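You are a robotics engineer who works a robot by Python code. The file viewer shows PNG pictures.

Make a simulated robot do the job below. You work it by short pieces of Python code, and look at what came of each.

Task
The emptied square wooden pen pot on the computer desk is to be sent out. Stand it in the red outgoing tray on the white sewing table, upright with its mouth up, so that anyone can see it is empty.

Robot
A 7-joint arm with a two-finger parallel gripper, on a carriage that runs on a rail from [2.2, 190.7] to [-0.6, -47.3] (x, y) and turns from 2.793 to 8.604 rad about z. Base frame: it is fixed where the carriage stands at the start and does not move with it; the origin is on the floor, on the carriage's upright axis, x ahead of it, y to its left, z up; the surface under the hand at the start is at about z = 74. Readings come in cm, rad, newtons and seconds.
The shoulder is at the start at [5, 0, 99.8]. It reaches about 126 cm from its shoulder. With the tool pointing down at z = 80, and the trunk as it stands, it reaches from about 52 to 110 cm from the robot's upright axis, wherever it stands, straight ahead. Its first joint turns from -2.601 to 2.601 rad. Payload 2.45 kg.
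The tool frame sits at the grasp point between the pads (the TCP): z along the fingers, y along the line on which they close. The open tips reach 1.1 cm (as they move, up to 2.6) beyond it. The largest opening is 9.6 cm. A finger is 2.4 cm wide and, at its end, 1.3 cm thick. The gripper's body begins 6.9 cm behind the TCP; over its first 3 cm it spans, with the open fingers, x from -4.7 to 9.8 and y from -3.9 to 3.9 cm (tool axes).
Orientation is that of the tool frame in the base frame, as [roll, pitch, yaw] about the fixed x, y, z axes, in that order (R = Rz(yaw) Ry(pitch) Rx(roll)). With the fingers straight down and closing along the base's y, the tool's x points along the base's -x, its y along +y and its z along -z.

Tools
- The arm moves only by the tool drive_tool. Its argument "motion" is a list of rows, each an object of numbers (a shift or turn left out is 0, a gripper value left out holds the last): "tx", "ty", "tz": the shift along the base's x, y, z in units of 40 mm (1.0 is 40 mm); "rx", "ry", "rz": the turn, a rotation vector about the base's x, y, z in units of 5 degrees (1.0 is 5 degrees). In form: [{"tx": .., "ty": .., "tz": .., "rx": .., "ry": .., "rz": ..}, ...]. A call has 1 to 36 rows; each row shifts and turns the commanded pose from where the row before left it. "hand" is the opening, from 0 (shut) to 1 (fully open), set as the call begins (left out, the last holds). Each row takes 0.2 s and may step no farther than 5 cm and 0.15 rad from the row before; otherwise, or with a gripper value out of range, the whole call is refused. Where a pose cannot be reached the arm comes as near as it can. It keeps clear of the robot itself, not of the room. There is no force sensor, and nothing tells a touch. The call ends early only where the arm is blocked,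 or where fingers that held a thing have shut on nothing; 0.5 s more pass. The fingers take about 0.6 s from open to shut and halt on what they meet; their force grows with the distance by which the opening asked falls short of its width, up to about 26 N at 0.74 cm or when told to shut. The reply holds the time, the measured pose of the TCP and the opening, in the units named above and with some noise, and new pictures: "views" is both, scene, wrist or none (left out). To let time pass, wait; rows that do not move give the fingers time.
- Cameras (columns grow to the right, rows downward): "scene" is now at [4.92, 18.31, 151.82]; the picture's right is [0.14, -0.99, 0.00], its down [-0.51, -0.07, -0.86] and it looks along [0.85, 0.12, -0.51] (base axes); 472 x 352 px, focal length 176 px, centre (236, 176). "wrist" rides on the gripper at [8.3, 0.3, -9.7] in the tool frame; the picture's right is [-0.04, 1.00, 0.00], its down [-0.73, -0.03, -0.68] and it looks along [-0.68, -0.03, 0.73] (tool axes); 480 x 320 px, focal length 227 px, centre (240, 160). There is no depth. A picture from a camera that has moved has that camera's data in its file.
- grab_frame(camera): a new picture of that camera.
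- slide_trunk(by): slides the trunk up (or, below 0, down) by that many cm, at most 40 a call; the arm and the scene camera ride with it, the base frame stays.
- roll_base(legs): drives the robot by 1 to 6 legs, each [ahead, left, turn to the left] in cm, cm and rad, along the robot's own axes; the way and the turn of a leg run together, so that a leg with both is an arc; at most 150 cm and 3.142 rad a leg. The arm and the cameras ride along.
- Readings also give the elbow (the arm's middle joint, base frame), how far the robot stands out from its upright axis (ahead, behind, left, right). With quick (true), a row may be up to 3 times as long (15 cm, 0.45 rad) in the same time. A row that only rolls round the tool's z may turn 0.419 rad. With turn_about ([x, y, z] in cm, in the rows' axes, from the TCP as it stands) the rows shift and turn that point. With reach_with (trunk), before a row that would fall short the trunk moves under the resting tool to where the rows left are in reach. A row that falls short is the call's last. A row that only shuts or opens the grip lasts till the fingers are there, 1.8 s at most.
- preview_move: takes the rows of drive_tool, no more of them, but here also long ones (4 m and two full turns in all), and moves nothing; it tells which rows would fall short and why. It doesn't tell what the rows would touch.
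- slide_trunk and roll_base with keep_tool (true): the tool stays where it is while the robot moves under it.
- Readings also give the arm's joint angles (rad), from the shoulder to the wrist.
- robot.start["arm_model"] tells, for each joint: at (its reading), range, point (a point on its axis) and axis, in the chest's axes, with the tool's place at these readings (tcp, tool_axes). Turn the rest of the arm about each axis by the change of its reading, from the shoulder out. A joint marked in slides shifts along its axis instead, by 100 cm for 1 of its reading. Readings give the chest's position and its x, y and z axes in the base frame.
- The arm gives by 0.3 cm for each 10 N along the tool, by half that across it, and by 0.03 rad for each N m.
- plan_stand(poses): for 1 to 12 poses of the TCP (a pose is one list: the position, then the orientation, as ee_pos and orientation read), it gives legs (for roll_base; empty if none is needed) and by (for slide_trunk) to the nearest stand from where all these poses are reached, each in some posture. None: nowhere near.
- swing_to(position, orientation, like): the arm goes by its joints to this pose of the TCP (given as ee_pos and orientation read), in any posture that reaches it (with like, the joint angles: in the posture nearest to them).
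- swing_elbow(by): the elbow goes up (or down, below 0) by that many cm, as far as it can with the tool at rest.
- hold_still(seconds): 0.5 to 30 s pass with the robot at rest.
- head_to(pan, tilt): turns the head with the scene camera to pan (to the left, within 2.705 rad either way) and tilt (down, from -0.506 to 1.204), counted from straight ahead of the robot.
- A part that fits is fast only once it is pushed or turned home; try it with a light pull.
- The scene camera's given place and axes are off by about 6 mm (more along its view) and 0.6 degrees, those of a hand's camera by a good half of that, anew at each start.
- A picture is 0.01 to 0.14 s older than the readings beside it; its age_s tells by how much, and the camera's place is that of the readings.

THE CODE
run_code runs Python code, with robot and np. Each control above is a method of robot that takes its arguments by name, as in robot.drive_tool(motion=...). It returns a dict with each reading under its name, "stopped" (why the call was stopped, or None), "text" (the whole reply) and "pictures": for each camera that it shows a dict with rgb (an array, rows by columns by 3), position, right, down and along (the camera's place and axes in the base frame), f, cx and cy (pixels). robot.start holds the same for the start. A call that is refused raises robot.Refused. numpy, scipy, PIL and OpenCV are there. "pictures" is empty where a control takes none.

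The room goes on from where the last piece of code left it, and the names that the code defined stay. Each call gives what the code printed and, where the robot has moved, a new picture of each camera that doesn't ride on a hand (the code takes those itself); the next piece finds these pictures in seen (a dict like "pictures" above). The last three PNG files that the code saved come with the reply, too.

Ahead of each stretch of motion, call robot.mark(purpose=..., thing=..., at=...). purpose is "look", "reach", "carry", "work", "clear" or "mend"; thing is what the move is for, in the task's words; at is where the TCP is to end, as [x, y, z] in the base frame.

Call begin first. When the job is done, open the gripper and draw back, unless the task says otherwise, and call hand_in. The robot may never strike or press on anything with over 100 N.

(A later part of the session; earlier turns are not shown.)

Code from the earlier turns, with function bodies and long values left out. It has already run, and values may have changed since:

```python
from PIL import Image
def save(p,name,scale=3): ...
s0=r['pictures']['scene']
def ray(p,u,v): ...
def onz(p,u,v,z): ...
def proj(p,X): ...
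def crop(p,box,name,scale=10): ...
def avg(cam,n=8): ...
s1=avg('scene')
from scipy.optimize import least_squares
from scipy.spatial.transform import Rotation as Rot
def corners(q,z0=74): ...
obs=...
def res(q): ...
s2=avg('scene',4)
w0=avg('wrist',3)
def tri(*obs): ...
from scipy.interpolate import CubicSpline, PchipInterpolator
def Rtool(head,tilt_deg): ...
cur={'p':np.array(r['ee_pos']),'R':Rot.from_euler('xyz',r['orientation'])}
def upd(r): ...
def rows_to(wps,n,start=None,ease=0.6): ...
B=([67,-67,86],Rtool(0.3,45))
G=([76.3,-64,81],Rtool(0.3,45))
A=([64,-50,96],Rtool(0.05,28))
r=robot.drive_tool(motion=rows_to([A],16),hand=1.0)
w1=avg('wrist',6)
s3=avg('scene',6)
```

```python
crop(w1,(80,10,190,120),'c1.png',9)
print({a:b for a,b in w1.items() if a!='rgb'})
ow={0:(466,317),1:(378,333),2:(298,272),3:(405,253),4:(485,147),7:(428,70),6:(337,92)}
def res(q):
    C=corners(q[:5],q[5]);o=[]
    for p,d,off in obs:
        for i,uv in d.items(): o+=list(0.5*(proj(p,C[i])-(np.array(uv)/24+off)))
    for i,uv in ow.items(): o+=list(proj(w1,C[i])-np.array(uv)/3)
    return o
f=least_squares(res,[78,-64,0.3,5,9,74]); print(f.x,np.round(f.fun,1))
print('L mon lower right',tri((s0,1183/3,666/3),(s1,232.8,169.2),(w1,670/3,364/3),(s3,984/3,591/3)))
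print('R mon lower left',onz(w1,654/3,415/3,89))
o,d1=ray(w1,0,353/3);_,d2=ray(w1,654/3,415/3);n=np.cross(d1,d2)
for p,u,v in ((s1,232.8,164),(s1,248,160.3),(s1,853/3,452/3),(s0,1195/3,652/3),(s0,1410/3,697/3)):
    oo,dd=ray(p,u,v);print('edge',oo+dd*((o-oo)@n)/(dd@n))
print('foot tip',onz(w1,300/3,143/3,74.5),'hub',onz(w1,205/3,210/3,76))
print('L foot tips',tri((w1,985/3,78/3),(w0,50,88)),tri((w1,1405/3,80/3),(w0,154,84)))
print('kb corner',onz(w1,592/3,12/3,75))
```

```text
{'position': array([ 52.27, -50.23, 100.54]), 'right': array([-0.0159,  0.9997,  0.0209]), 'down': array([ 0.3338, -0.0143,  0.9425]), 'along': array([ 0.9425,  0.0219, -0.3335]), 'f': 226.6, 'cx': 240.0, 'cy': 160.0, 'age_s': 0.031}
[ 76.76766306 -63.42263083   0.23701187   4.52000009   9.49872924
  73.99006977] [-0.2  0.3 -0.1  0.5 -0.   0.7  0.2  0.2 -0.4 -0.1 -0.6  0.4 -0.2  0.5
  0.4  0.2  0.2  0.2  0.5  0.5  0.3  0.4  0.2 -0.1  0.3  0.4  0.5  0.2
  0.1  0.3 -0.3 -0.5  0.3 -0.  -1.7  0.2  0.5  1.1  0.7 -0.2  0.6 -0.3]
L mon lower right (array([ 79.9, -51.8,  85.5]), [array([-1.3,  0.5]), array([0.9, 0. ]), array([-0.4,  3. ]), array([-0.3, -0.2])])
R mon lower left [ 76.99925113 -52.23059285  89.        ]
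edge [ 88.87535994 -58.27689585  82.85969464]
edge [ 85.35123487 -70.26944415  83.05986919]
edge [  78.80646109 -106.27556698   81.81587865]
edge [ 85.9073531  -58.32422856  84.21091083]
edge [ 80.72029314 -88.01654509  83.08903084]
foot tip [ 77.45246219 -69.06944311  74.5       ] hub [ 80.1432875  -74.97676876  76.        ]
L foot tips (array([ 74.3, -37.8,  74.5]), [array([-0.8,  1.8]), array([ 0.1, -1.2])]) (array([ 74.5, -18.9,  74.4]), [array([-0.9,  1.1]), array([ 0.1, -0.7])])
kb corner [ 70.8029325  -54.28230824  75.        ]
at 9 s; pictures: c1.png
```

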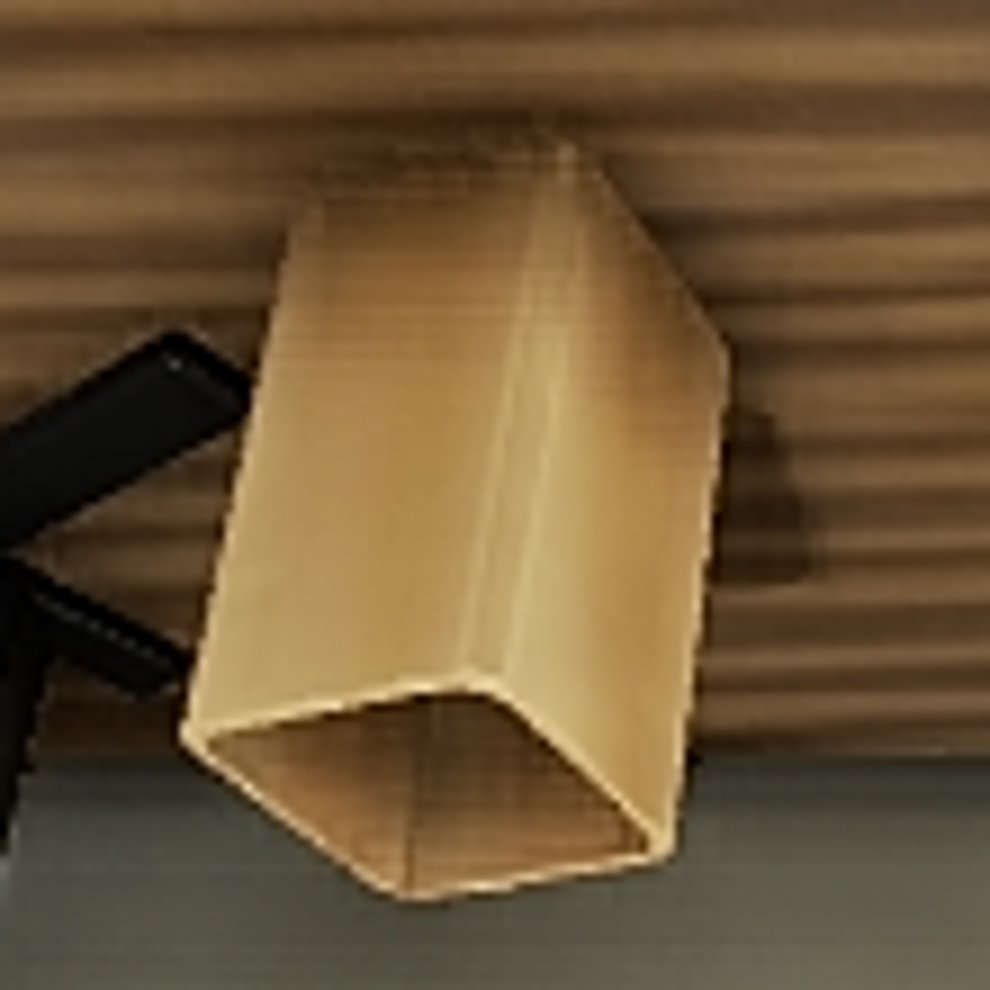

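```python
hd=0.24; hv=np.array([np.cos(hd),np.sin(hd),0])
pot=np.array([76.77,-63.42,80.5])
B=(pot-8.5*hv+[0,0,5.5],Rtool(hd,40))
robot.mark(purpose='reach',thing='square wooden pen pot',at=pot.tolist())
r=robot.drive_tool(motion=rows_to([B],10),hand=0.85); upd(r); print(r['text'])
w2=avg('wrist',6); s4=avg('scene',6)
from PIL import ImageDraw
def overlay(p,C,name,scale=3):
    im=Image.fromarray(p['rgb']);im=im.resize((im.width*scale,im.height*scale),Image.LANCZOS);d=ImageDraw.Draw(im)
    for u,v in proj(p,C)*scale: d.ellipse((u-3,v-3,u+3,v+3),outline=(0,255,255))
    im.save(name)
overlay(w2,corners(f.x[:5],f.x[5]),'w2.png'); crop(s4,(310,150,440,260),'c4.png',8)
```

```text
t: 11.7
ee_pos: [68.33, -65.56, 86.04]
orientation: [-3.141, 0.699, -2.907]
gripper_width: 8.21
joint angles: [0.946, 1.606, 0.195, 0.195, 0.654, -1.351, -1.244]
elbow: [48.97, -60.92, 102.34]
joints allow a turn about the tool's z of: [4.189, -1.745]
trunk travel left (down, up): [-50.3, 20.7]
robot x, y, heading: [-0.09, -0.17, -0.004]
stands out: [71.5, 26.7, 211.8, 74.4]
chest position: [-0.0, -0.03, 99.85]
chest axes: [[1.0, 0.0, 0.0], [0.0, 1.0, 0.0], [0.0, 0.0, 1.0]]
head pan, tilt: [-0.15, 0.548]
at 12 s; pictures: scene, w2.png, c4.png
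```

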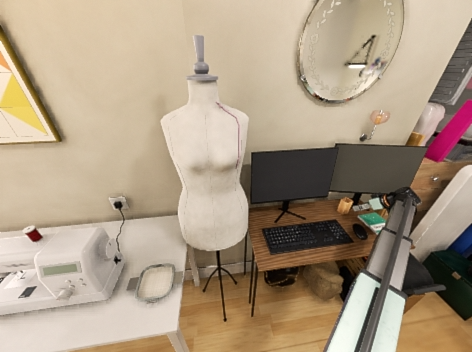

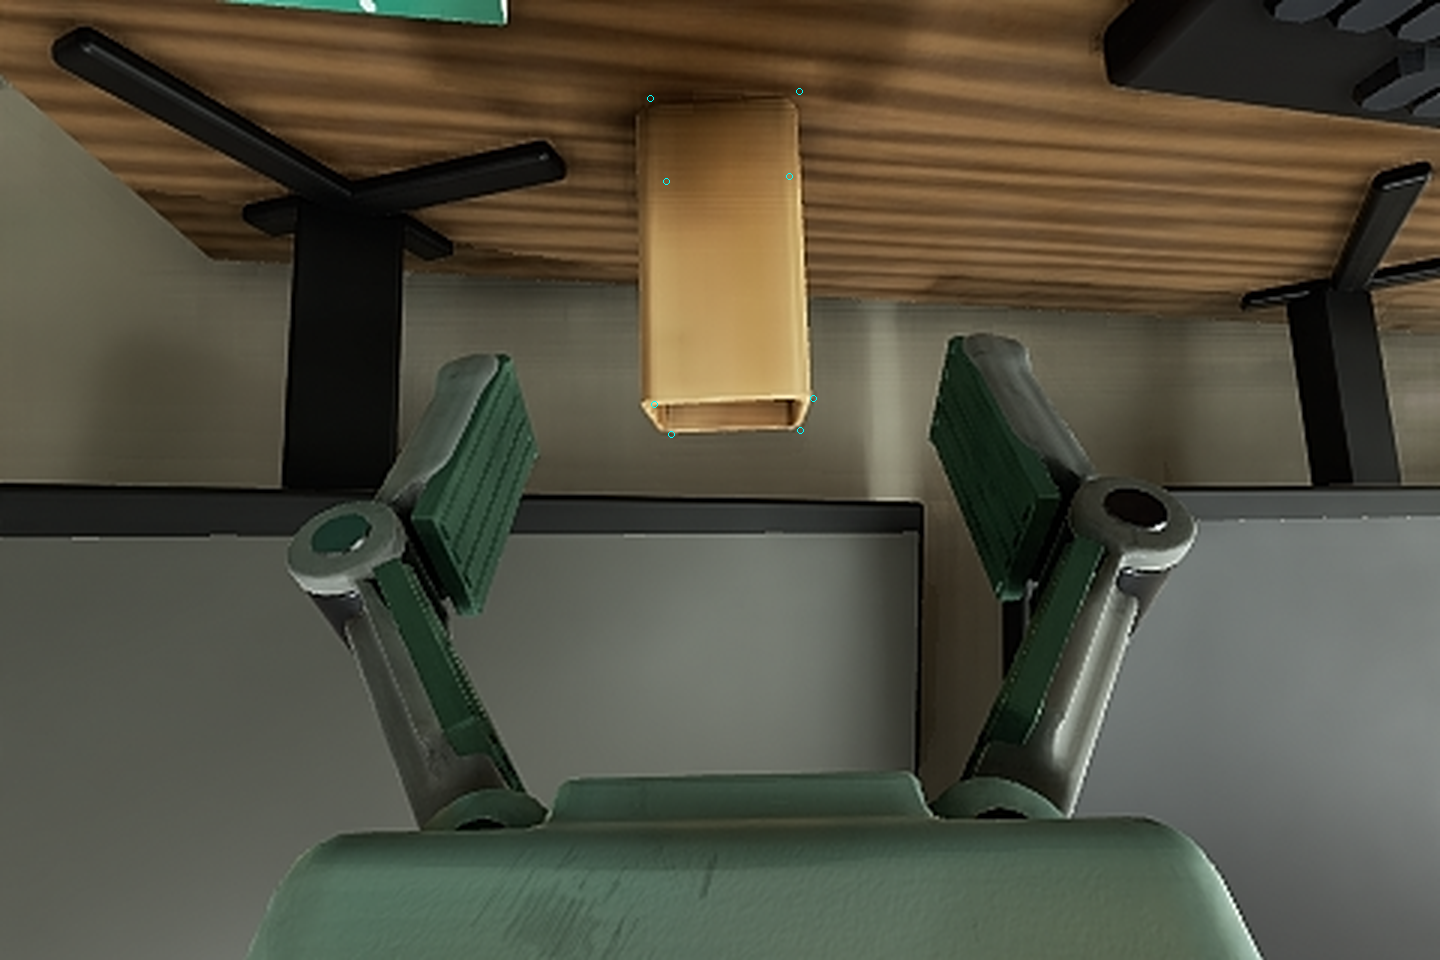

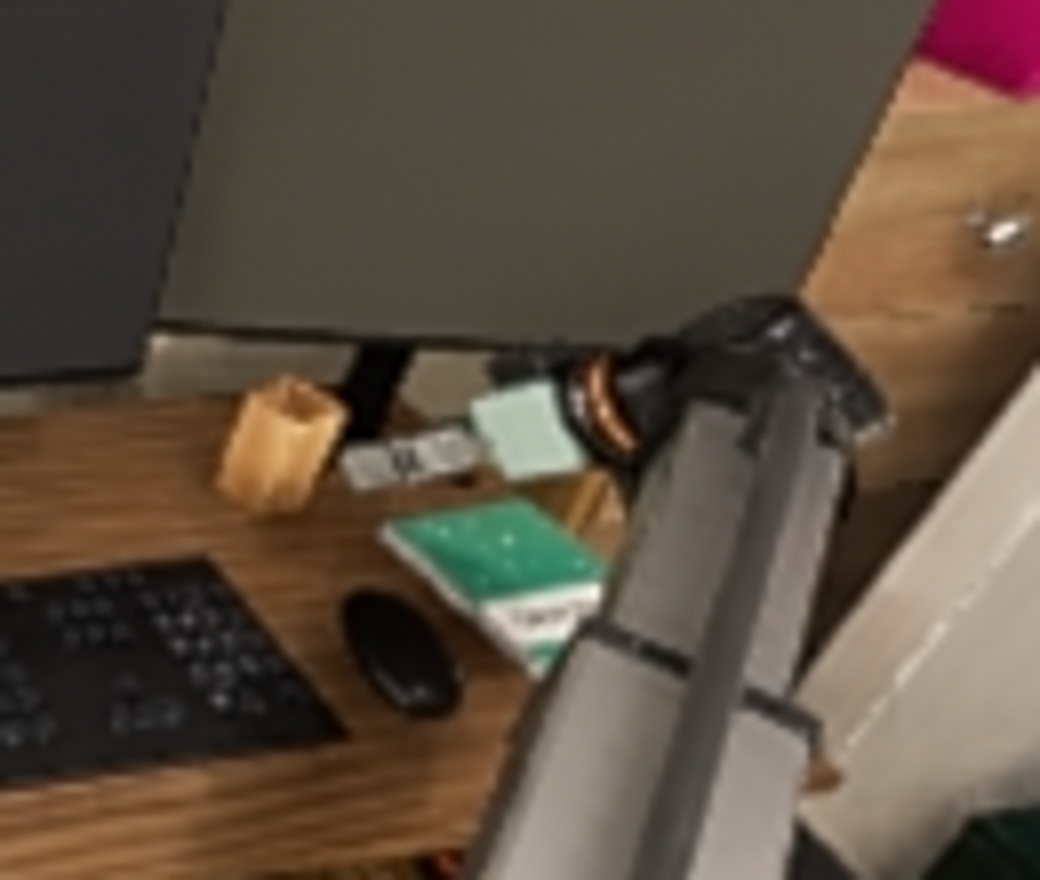

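```python
ow2={0:(799,430),1:(659,434),2:(641,401),3:(813,394),7:(799,93),6:(635,102)}
ow1={0:(467,318),1:(378,333),2:(297,272),3:(405,252),4:(486,147),7:(428,70),6:(336,90)}
def res(q):
    C=corners(q[:5],q[5]);o=[]
    for p,d in ((w1,ow1),(w2,ow2)):
        for i,uv in d.items(): o+=list(proj(p,C[i])-np.array(uv)/3)
    return o
f=least_squares(res,[78,-64,0.3,5,9,74]); print(f.x,np.round(f.fun,1))
print('R mon lower left',tri((w1,654/3,415/3),(w2,925/3,502/3)))
print('R hub',tri((w1,205/3,210/3),(w2,352/3,198/3)))
print('R foot tip',tri((w1,298/3,150/3),(w2,537/3,151/3)))
for z in (85,86,87): print(z,[onz(w1,u/3,v/3,z).round(1) for u,v in((654,415),(380,389),(0,353))])
print('TCP px',proj(w2,cur['p'])*3)
```

```text
[ 77.01848295 -63.57041719   0.23897374   4.79113866   9.43043542
  73.91905449] [ 0.9  0.5 -0.5  0.3 -1.1 -0.2 -1.7  0.   1.1  2.6  0.6 -0.  -0.7  1.
 -0.6 -0.5  1.3 -0.4  0.8 -0.2 -0.8  0.2 -0.6 -0.7  1.6 -1.2]
R mon lower left (array([ 84.5, -52.8,  85.5]), [array([ 0.1, -0.2]), array([-0.1,  0.2])])
R hub (array([ 81.9, -76.5,  74.4]), [array([ 0.2, -0.5]), array([-0.4,  0.6])])
R foot tip (array([ 78.2, -69.7,  74.1]), [array([ 0. , -0.2]), array([-0.1,  0.2])])
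85 [array([ 85.6, -52.9,  85. ]), array([ 82.2, -66. ,  85. ]), array([ 78.5, -80.5,  85. ])]
86 [array([ 83.4, -52.8,  86. ]), array([ 80.3, -65. ,  86. ]), array([ 76.8, -78.5,  86. ])]
87 [array([ 81.3, -52.6,  87. ]), array([ 78.4, -63.9,  87. ]), array([ 75.1, -76.6,  87. ])]
TCP px [729.0359159  452.14444235]
at 12 s; pictures: none, as the robot has not moved
```

```python
pot=np.array([77.0,-63.57,80.5])
G=(pot-0.3*hv,Rtool(hd,40))
robot.mark(purpose='reach',thing='square wooden pen pot',at=G[0].tolist())
r=robot.drive_tool(motion=rows_to([G],8,ease=0.9)); upd(r); print(r['text'])
w3=avg('wrist',2); save(w3,'w3.png',2)
if r['stopped'] is None and np.linalg.norm(cur['p']-G[0])<0.6:
    r=robot.drive_tool(motion=[{}],hand=0.0); upd(r); print(r['text'])
    grasp=(cur['p'].copy(),cur['R'])
    w4=avg('wrist',4); overlay(w4,corners(f.x[:5],f.x[5]),'w4.png')
```

```text
t: 13.6
ee_pos: [76.72, -63.85, 80.52]
orientation: [3.14, 0.696, -2.898]
gripper_width: 8.21
joint angles: [0.857, 1.543, 0.215, 0.215, 0.648, -1.253, -1.216]
elbow: [56.93, -59.92, 97.78]
joints allow a turn about the tool's z of: [4.189, -1.745]
trunk travel left (down, up): [-50.3, 20.7]
robot x, y, heading: [-0.09, -0.17, -0.004]
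stands out: [79.9, 26.7, 211.8, 72.8]
chest position: [-0.0, -0.03, 99.85]
chest axes: [[1.0, 0.0, 0.0], [0.0, 1.0, 0.0], [0.0, 0.0, 1.0]]
head pan, tilt: [-0.15, 0.548]
t: 14.8
ee_pos: [76.71, -63.84, 80.54]
orientation: [3.14, 0.696, -2.898]
gripper_width: 4.98
joint angles: [0.857, 1.543, 0.215, 0.215, 0.648, -1.251, -1.216]
elbow: [56.47, -59.97, 97.46]
joints allow a turn about the tool's z of: [4.189, -1.745]
trunk travel left (down, up): [-50.3, 20.7]
robot x, y, heading: [-0.09, -0.17, -0.004]
stands out: [80.0, 26.7, 211.8, 72.8]
chest position: [-0.0, -0.03, 99.85]
chest axes: [[1.0, 0.0, 0.0], [0.0, 1.0, 0.0], [0.0, 0.0, 1.0]]
head pan, tilt: [-0.15, 0.548]
at 15 s; pictures: scene, w3.png, w4.png
```

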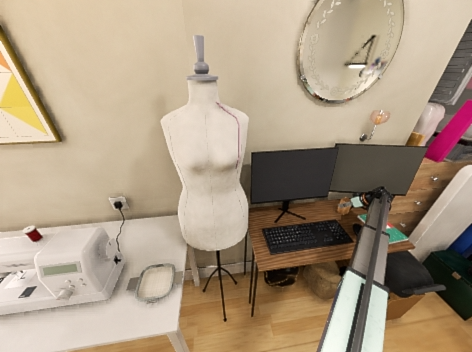

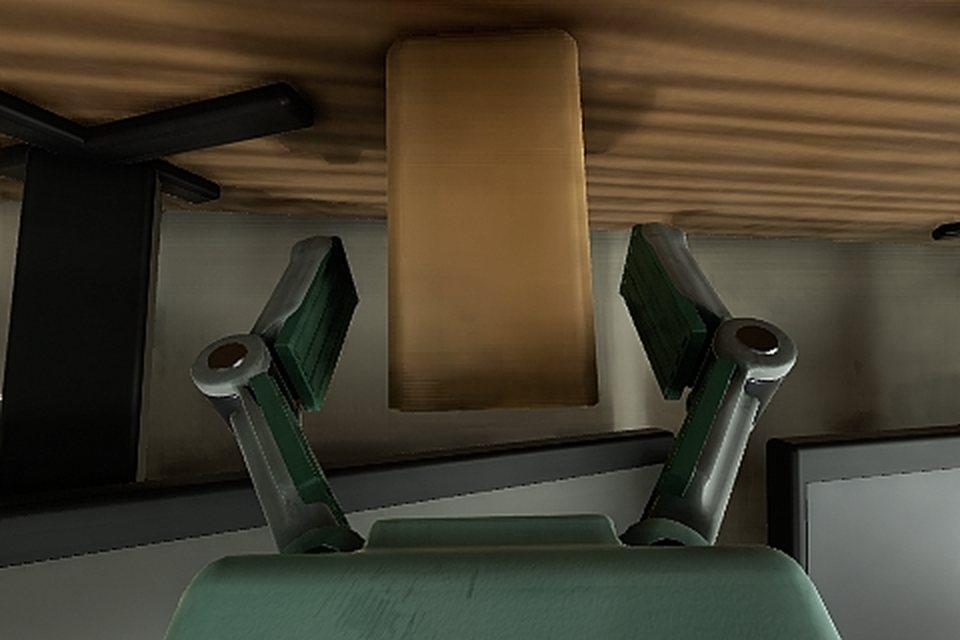

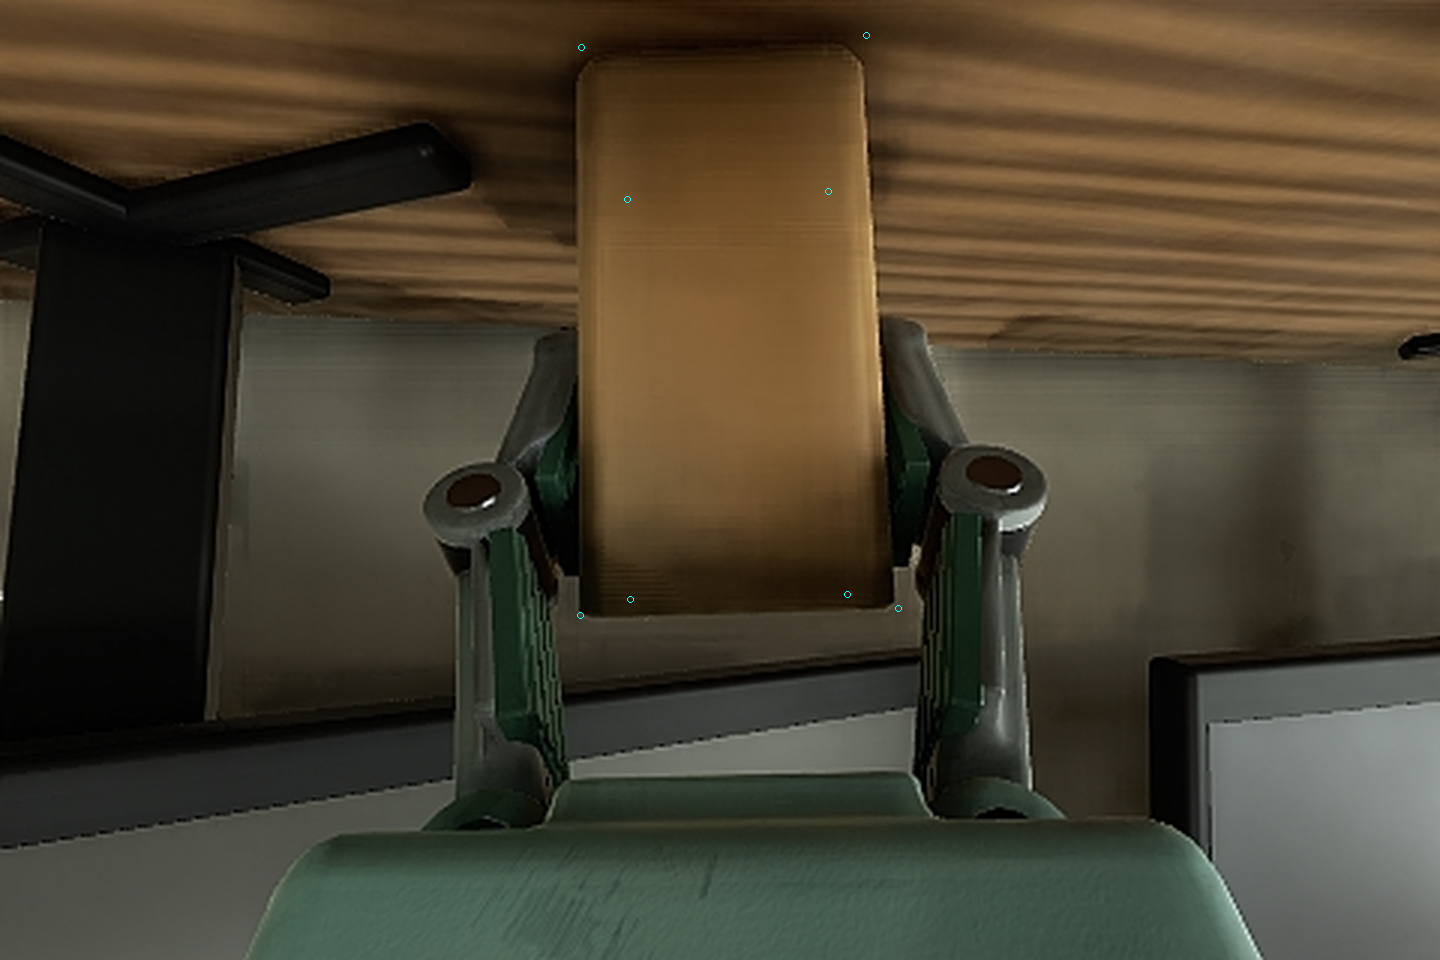

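```python
print('machine base',[onz(s2,u/3,v/3,74).round(1) for u,v in((852,720),(722,585))],[onz(s0,u/3,v/3,74).round(1) for u,v in((470,812),(228,772),(522,725))])
print('spool top',tri((s2,845/3,492/3),(s3,90/3,688/3),(s0,337/3,595/3)))
for z in (92,96,100,104): print(z,'spool',onz(s2,845/3,492/3,z).round(1),'head',onz(s2,755/3,485/3,z).round(1))
C1=([72.5,-64.6,83.5],Rtool(hd,40)); C2=([58,-56,98],Rtool(-0.1,40)); C3=([44,-33,116],Rtool(-0.45,40))
rows=rows_to([C1,C2,C3],22,ease=0.8)
print(max(4*np.linalg.norm([q['tx'],q['ty'],q['tz']]) for q in rows))
print(robot.preview_move(motion=rows)['text'])
```

```text
machine base [array([47.2, 59.1, 74. ]), array([45.7, 98.6, 74. ])] [array([46. , 60.3, 74. ]), array([ 46.8, 102.5,  74. ]), array([62. , 59.4, 74. ])]
spool top (array([ 55.7,  77.5, 105.9]), [array([-0.1,  0.1]), array([-0.3, -0.2]), array([0.1, 0. ])])
92 spool [72.9 93.8 92. ] head [ 58.  105.7  92. ]
96 spool [68.  89.1 96. ] head [ 54.1 100.2  96. ]
100 spool [ 63.1  84.5 100. ] head [ 50.1  94.7 100. ]
104 spool [ 58.1  79.8 104. ] head [ 46.2  89.3 104. ]
3.7560629227935034
every row is in reach
at 15 s; pictures: scene
```

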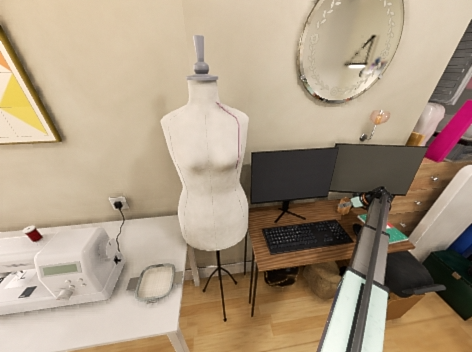

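```python
C0=([76.1,-64.0,81.8],Rtool(hd,40)); C1=([72,-64,85.5],Rtool(hd-0.02,40))
robot.mark(purpose='carry',thing='square wooden pen pot',at=C3[0])
r=robot.drive_tool(motion=rows_to([C0,C1,C2,C3],23,ease=0.85)); upd(r); print(r['text'])
w5=avg('wrist',3); save(w5,'w5.png',3)
```

```text
t: 20.0
ee_pos: [44.3, -32.97, 116.1]
orientation: [-3.134, 0.699, 2.691]
gripper_width: 4.98
joint angles: [0.787, 2.285, 0.021, 0.021, 0.209, -1.611, -0.255]
elbow: [26.51, -21.32, 126.15]
joints allow a turn about the tool's z of: [3.142, -2.618]
trunk travel left (down, up): [-50.3, 20.7]
robot x, y, heading: [-0.09, -0.17, -0.004]
stands out: [48.1, 26.7, 211.8, 68.4]
chest position: [-0.0, -0.03, 99.85]
chest axes: [[1.0, 0.0, 0.0], [0.0, 1.0, 0.0], [0.0, 0.0, 1.0]]
head pan, tilt: [-0.15, 0.548]
at 20 s; pictures: scene, w5.png
```

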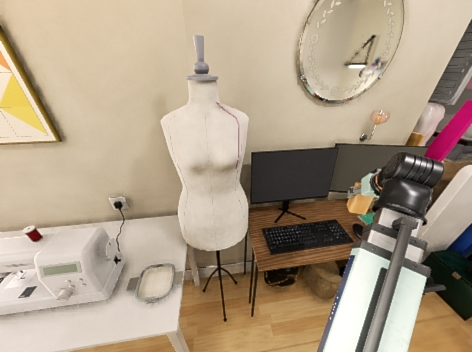

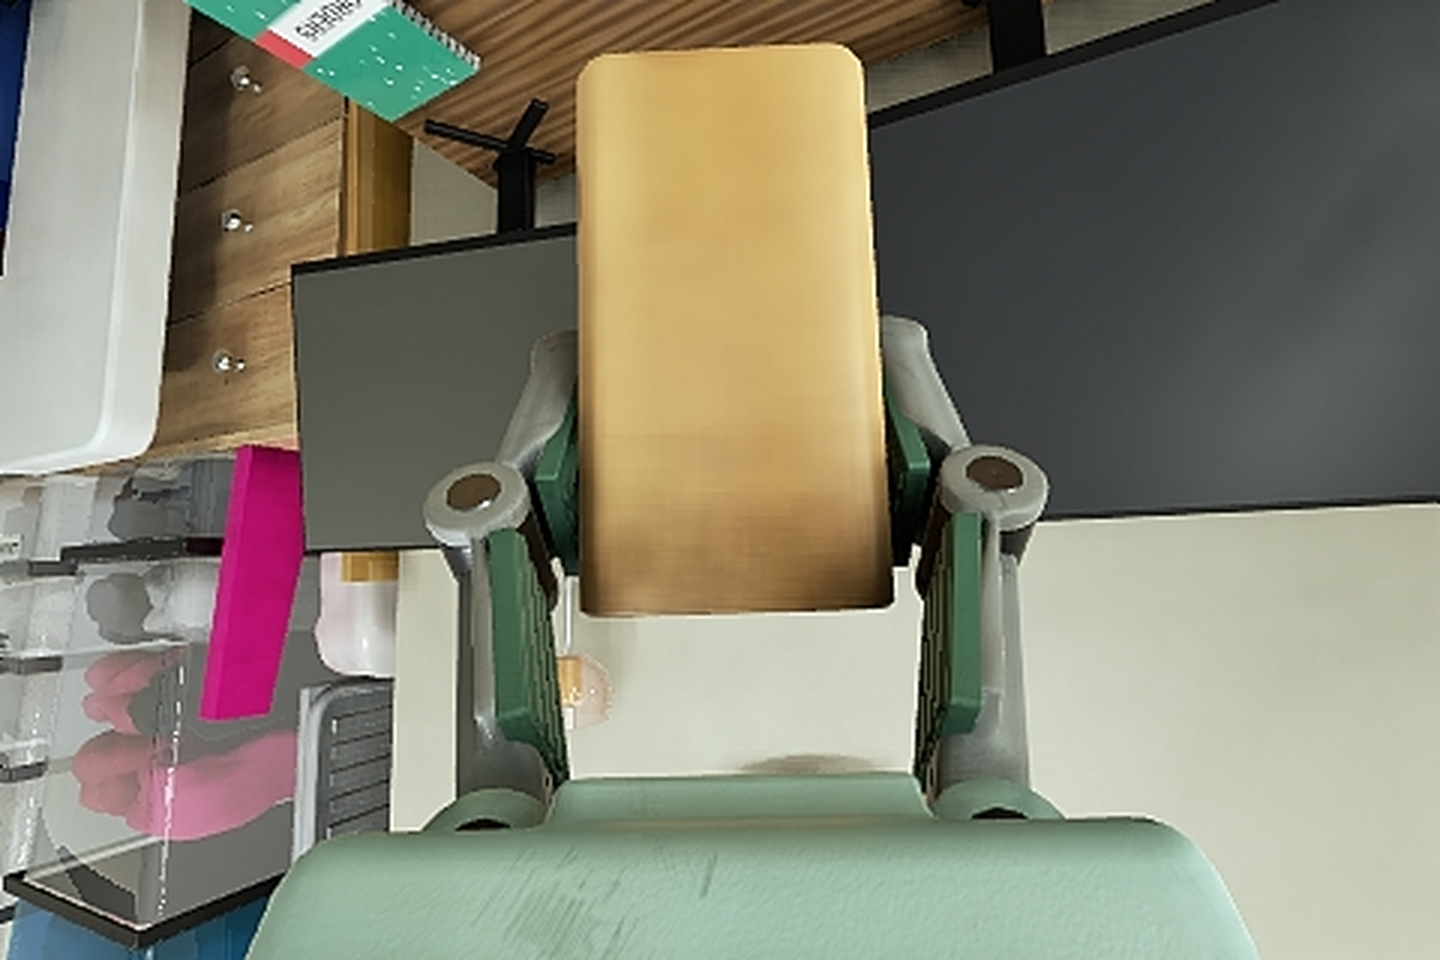

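```python
robot.mark(purpose='carry',thing='square wooden pen pot to the red outgoing tray',at=[46.3,133,116])
r=robot.roll_base(legs=[[0.65,83,0],[0.65,83,0]]); upd(r); print(r['text'])
s6=avg('scene',6); save(s6,'s6.png',3); w6=avg('wrist',3); save(w6,'w6.png',3)
```

```text
t: 28.5
ee_pos: [46.43, 132.58, 116.14]
orientation: [-3.134, 0.702, 2.7]
gripper_width: 4.98
joint angles: [0.789, 2.285, 0.021, 0.021, 0.211, -1.611, -0.255]
elbow: [28.65, 144.21, 125.99]
trunk travel left (down, up): [-50.3, 20.7]
robot x, y, heading: [2.27, 165.31, 0.009]
stands out: [48.1, 26.7, 46.4, 234.0]
chest position: [1.98, 165.57, 99.74]
chest axes: [[1.0, 0.0045, 0.0001], [-0.0045, 1.0, 0.0001], [-0.0001, -0.0001, 1.0]]
head pan, tilt: [-0.15, 0.548]
at 28 s; pictures: scene, s6.png, w6.png
```

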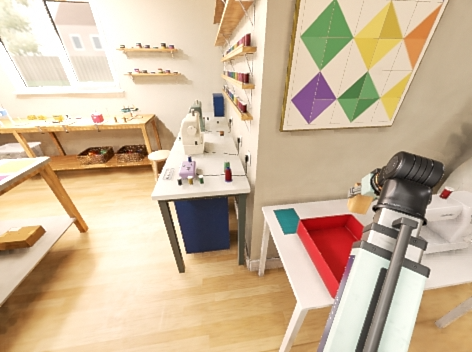

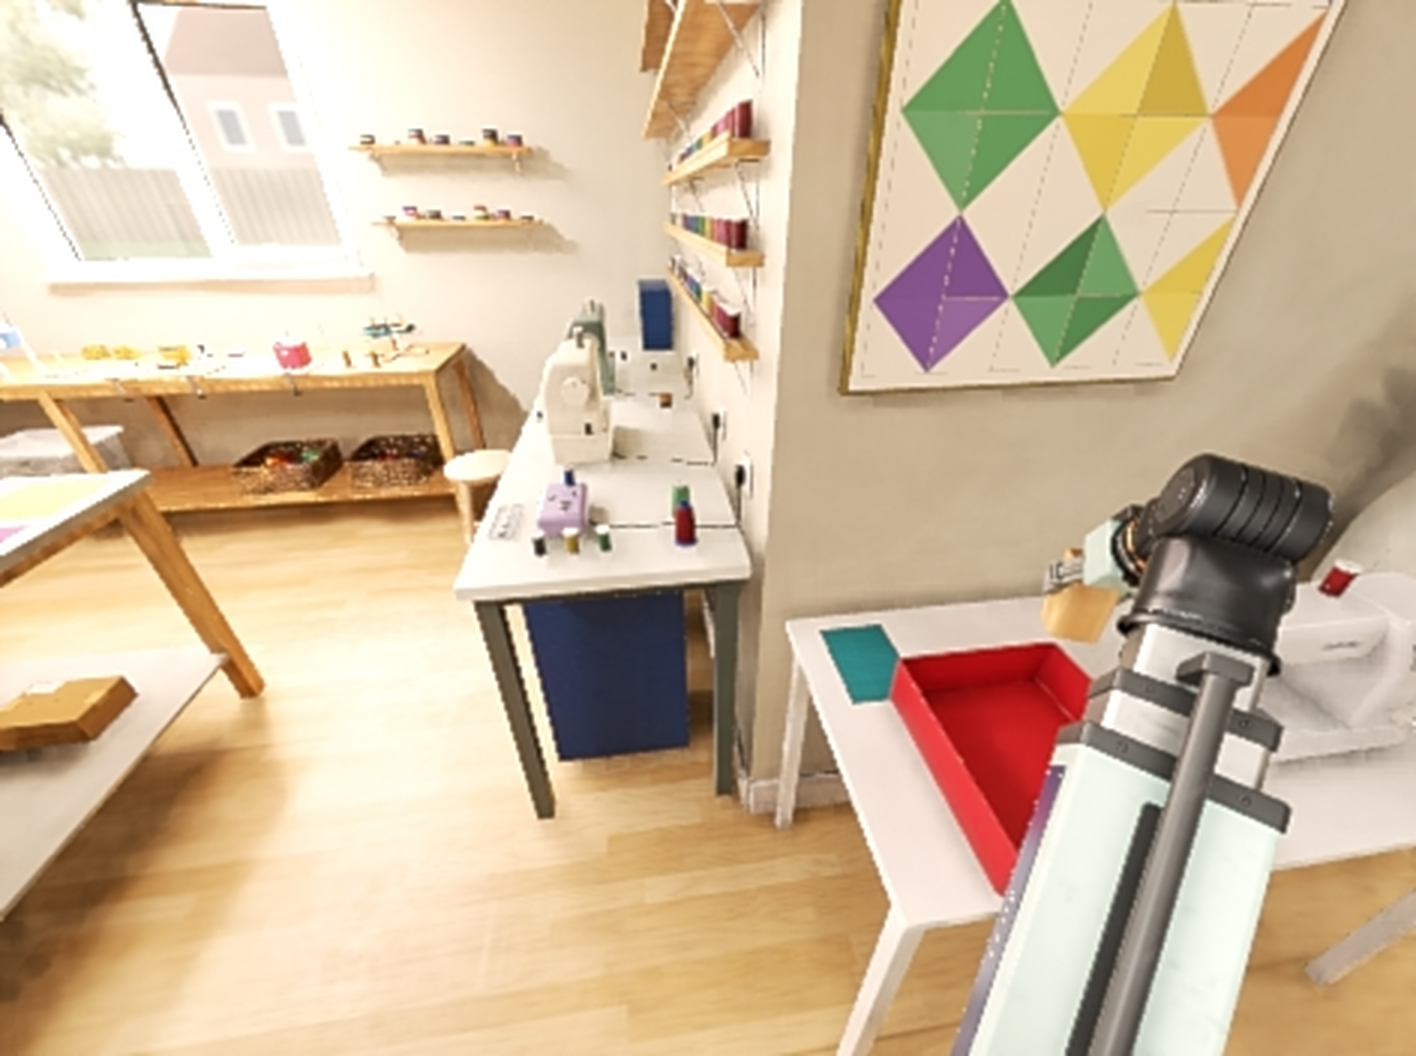

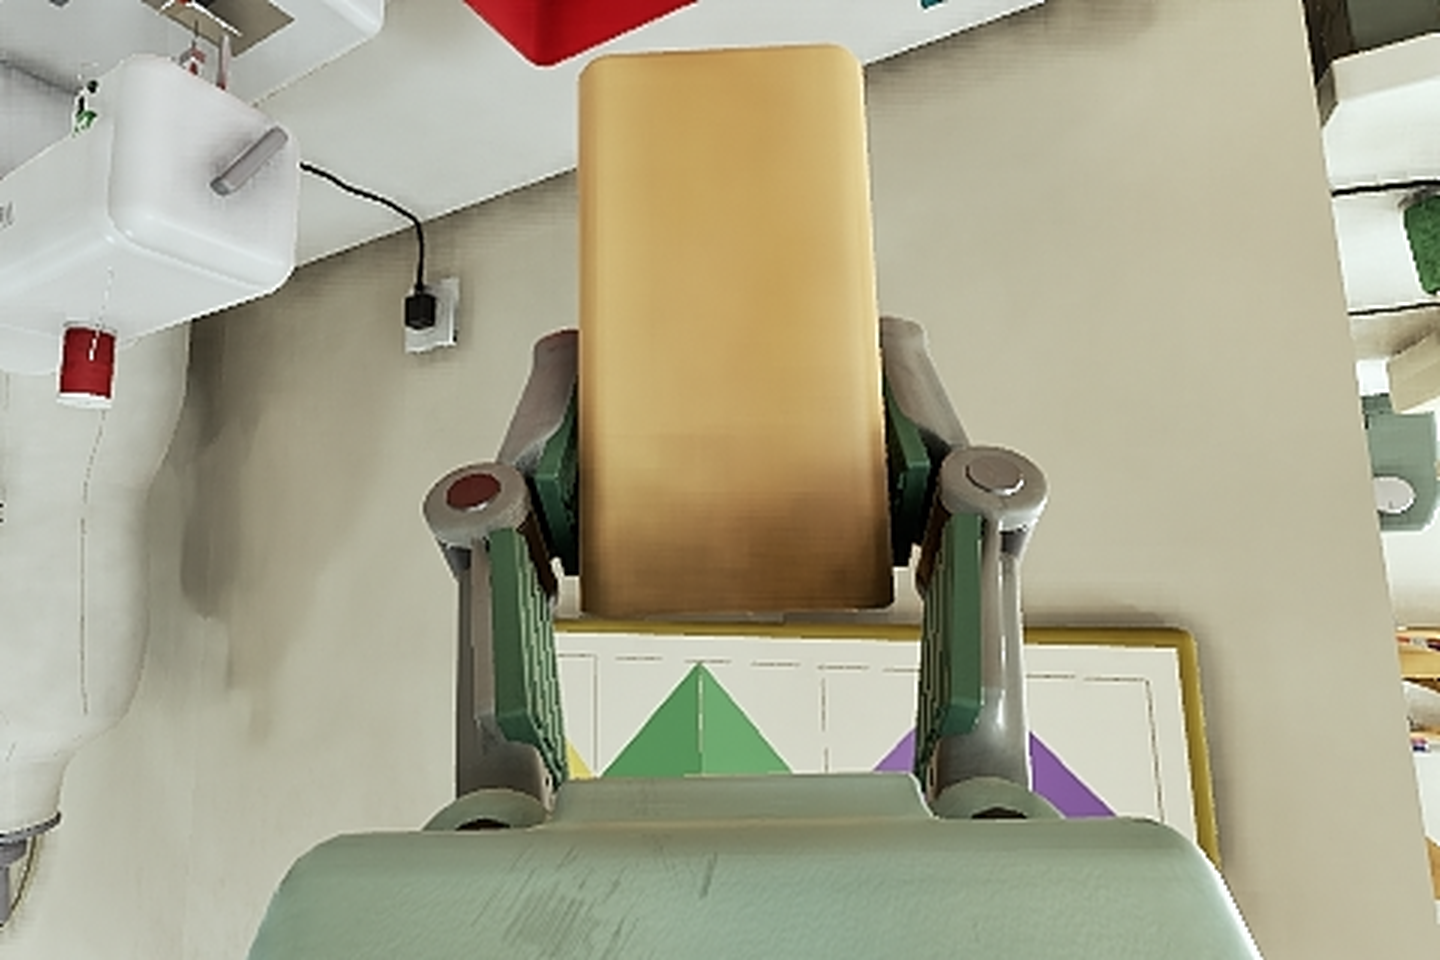

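```python
c2=lambda u,v:(s2,190+u/14,140+v/14)
c0=lambda u,v:(s0,u/10,195+v/10)
print('rim far-left',tri(c2(688,143),c0(455,122),(s6,899/3,659/3)))
print('rim far-right',tri((w6,545/3,68/3),(s6,1054/3,643/3)))
print('floor far-left',tri(c2(690,335),c0(548,243),(s6,918/3,692/3)))
print('table far-left',tri(c2(872,110),(s0,212/3,585/3),(s6,786/3,621/3)))
print('table near-left',tri(c2(68,322),(s6,908/3,925/3)))
print('teal far-left',tri(c2(880,160),c0(737,40),(s6,821/3,630/3)))
print('spool top',tri((s2,845/3,492/3),(s6,1347/3,565/3),(w6,85/3,402/3)))
for z in (73,74,75,76): print(z,'floor far right',onz(s6,1034/3,679/3,z).round(1),'near-left base',onz(s6,1000/3,895/3,z).round(1))
crop(s6,(255,195,375,315),'c6.png',9)
```

```text
rim far-left (array([ 67.8, 138.3,  83.7]), [array([-0.1, -0.5]), array([ 1.1, -0.3]), array([0.2, 1. ])])
rim far-right (array([ 66.9, 109.9,  85.2]), [array([-0.2, -0.9]), array([-0. , -0.3])])
floor far-left (array([ 65.8, 133.7,  75.5]), [array([ 0.4, -2.6]), array([2.6, 1.1]), array([0.7, 2.6])])
table far-left (array([ 90.6, 151.6,  74.2]), [array([-0. , -0.2]), array([ 0.3, -0.4]), array([0.1, 0.7])])
table near-left (array([ 33.2, 151.7,  74.3]), [array([ 0.3, -0.2]), array([0.2, 1. ])])
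teal far-left (array([ 86.8, 145. ,  74.3]), [array([-0.1, -0.1]), array([ 0.4, -0.5]), array([0.1, 0.7])])
spool top (array([ 56.3,  77.9, 105.9]), [array([ 0.4, -0.5]), array([-0.1,  0.5]), array([-0.6, -0.2])])
73 floor far right [ 69.3 107.8  73. ] near-left base [ 35.5 137.4  73. ]
74 floor far right [ 68.5 108.7  74. ] near-left base [ 35.1 138.   74. ]
75 floor far right [ 67.7 109.6  75. ] near-left base [ 34.8 138.5  75. ]
76 floor far right [ 66.9 110.6  76. ] near-left base [ 34.4 139.1  76. ]
at 28 s; pictures: c6.png
```

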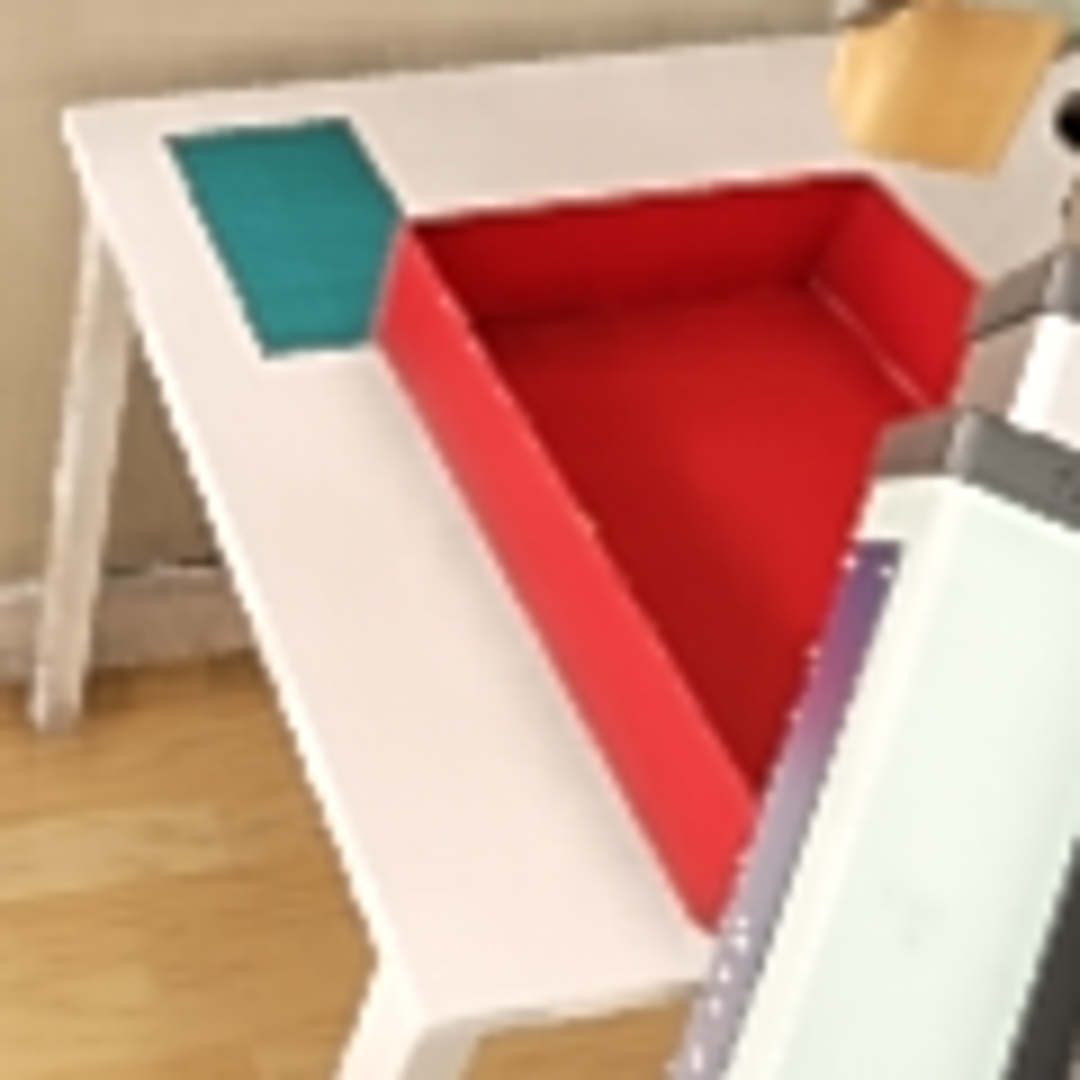

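```python
hp=-0.25
Rp=Rot.from_euler('z',hp-0.2436)*grasp[1]
D1=([54.5,124.2,93],Rp)
print(robot.preview_move(motion=rows_to([D1,([56,123.5,80.5],Rp)],20))['text'])
robot.mark(purpose='carry',thing='square wooden pen pot into the red outgoing tray',at=[56,123.5,81])
r=robot.drive_tool(motion=rows_to([D1],11,ease=0.8)); upd(r); print(r['text'])
w7=avg('wrist',6); save(w7,'w7.png',3); s7=avg('scene',4); crop(s7,(270,180,420,330),'c7.png',7)
```

```text
every row is in reach
t: 31.2
ee_pos: [54.41, 124.32, 92.89]
orientation: [3.141, 0.695, 2.887]
gripper_width: 4.98
joint angles: [0.841, 1.759, 0.028, 0.028, 0.393, -1.178, -0.625]
elbow: [34.13, 135.39, 107.64]
joints allow a turn about the tool's z of: [3.491, -2.269]
trunk travel left (down, up): [-50.3, 20.7]
robot x, y, heading: [2.27, 165.34, 0.009]
stands out: [55.6, 26.7, 46.3, 234.0]
chest position: [1.99, 165.61, 99.74]
chest axes: [[1.0, 0.0045, -0.0001], [-0.0045, 1.0, 0.0], [0.0001, 0.0, 1.0]]
head pan, tilt: [-0.15, 0.548]
at 31 s; pictures: scene, w7.png, c7.png
```

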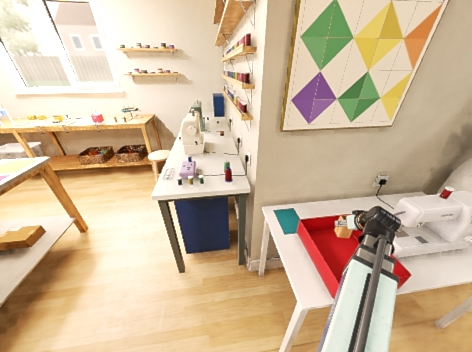

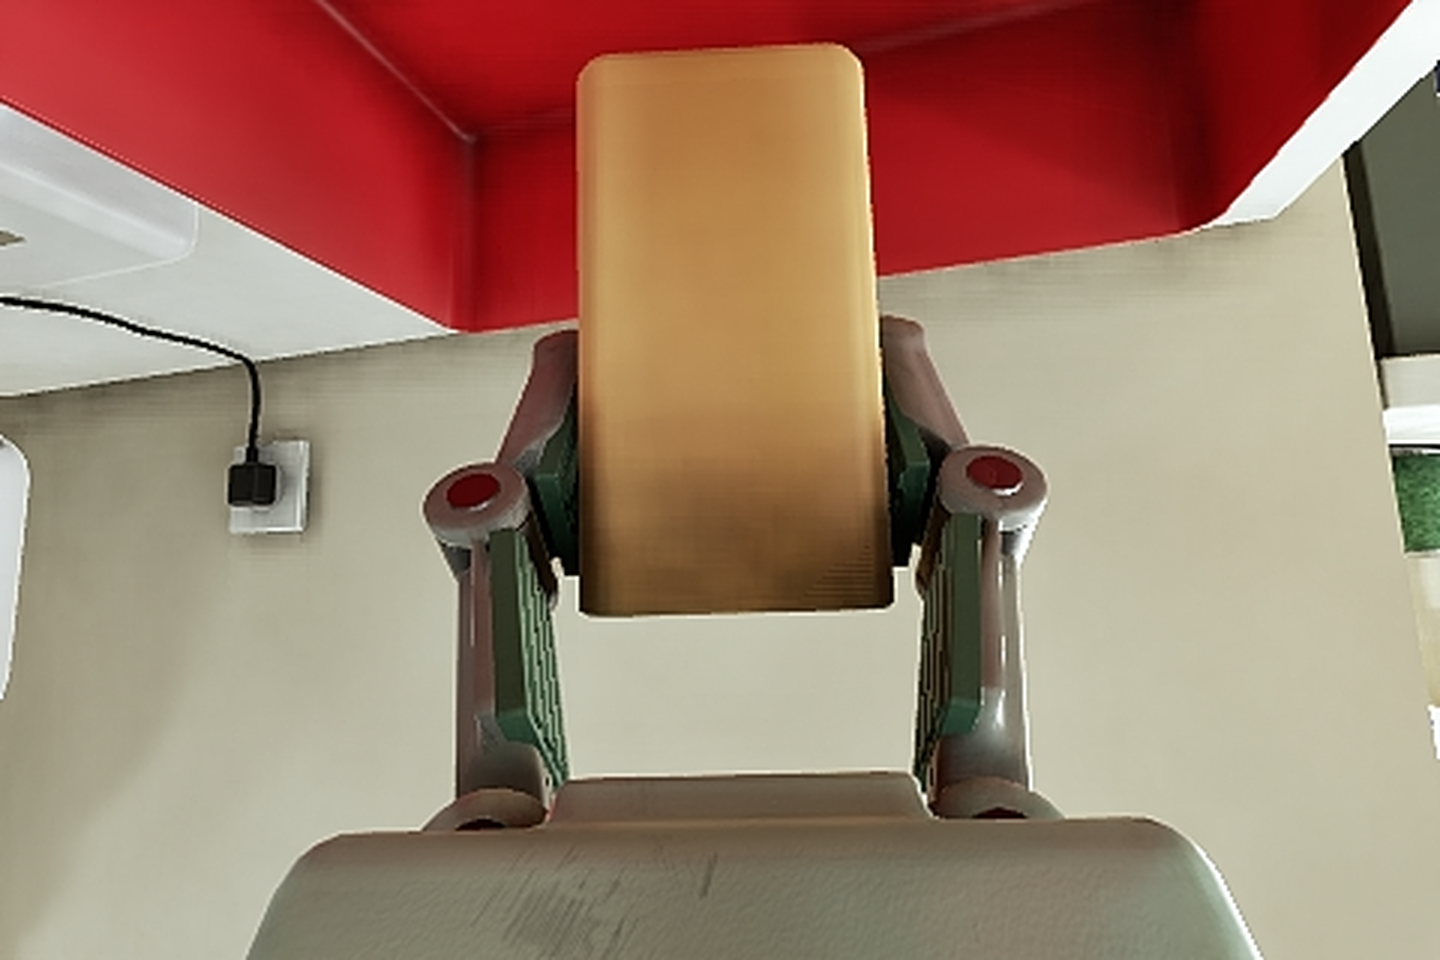

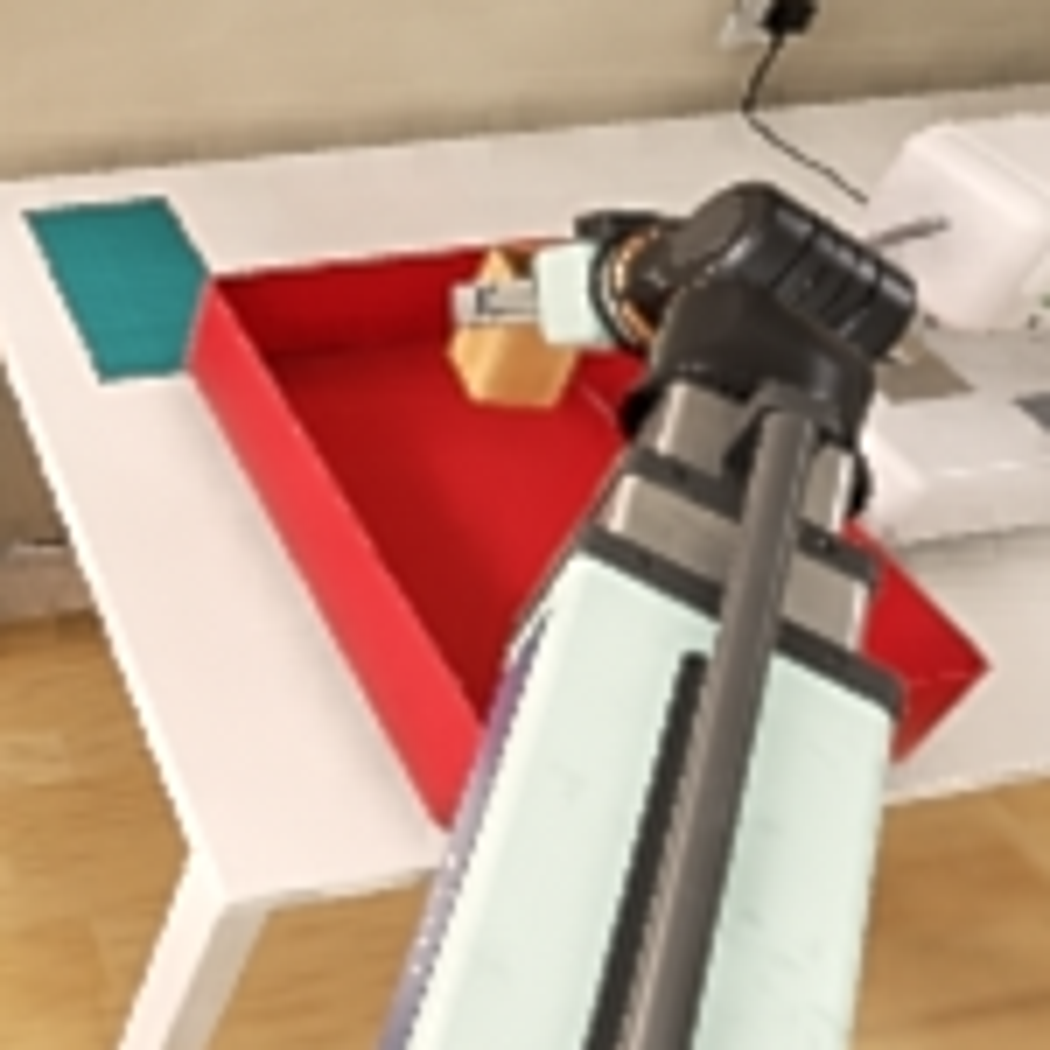

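```python
print('rim FR',tri((w6,545/3,69/3),(w7,460/3,334/3)))
for z in (74,74.5,75,75.5): print(onz(w7,472/3,139/3,z).round(1))
print('rim near-right',onz(s7,270+992/7,180+663/7,84.3))
D2=([56,123.5,83.8],Rp)
r=robot.drive_tool(motion=rows_to([D2],7,ease=0.8)); upd(r); print(r['text'])
w8=avg('wrist',6); save(w8,'w8.png',3)
crop(w7,(130,20,190,80),'c7.png',12)
u,v=proj(w8,onz(w7,472/3,139/3,74.7)); b8=(int(u)-30,int(v)-30,int(u)+30,int(v)+30); print(b8); crop(w8,b8,'c8.png',12)
```

```text
rim FR (array([ 68.6, 108.1,  83.6]), [array([-1.2,  0.1]), array([ 1.8, -0.2])])
[ 68.4 108.4  74. ]
[ 67.8 108.8  74.5]
[ 67.2 109.3  75. ]
[ 66.5 109.8  75.5]
rim near-right [ 34.477886   109.06431041  84.3       ]
t: 32.9
ee_pos: [56.1, 123.55, 83.78]
orientation: [3.141, 0.696, 2.895]
gripper_width: 4.98
joint angles: [0.831, 1.585, 0.033, 0.033, 0.426, -1.016, -0.7]
elbow: [35.87, 134.23, 100.53]
joints allow a turn about the tool's z of: [3.665, -2.269]
trunk travel left (down, up): [-50.3, 20.7]
robot x, y, heading: [2.27, 165.34, 0.009]
stands out: [57.3, 26.7, 46.3, 234.0]
chest position: [1.99, 165.61, 99.74]
chest axes: [[1.0, 0.0045, -0.0001], [-0.0045, 1.0, 0.0], [0.0001, 0.0, 1.0]]
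head pan, tilt: [-0.15, 0.548]
(121, 71, 181, 131)
at 33 s; pictures: scene, w8.png, c7.png, c8.png
```

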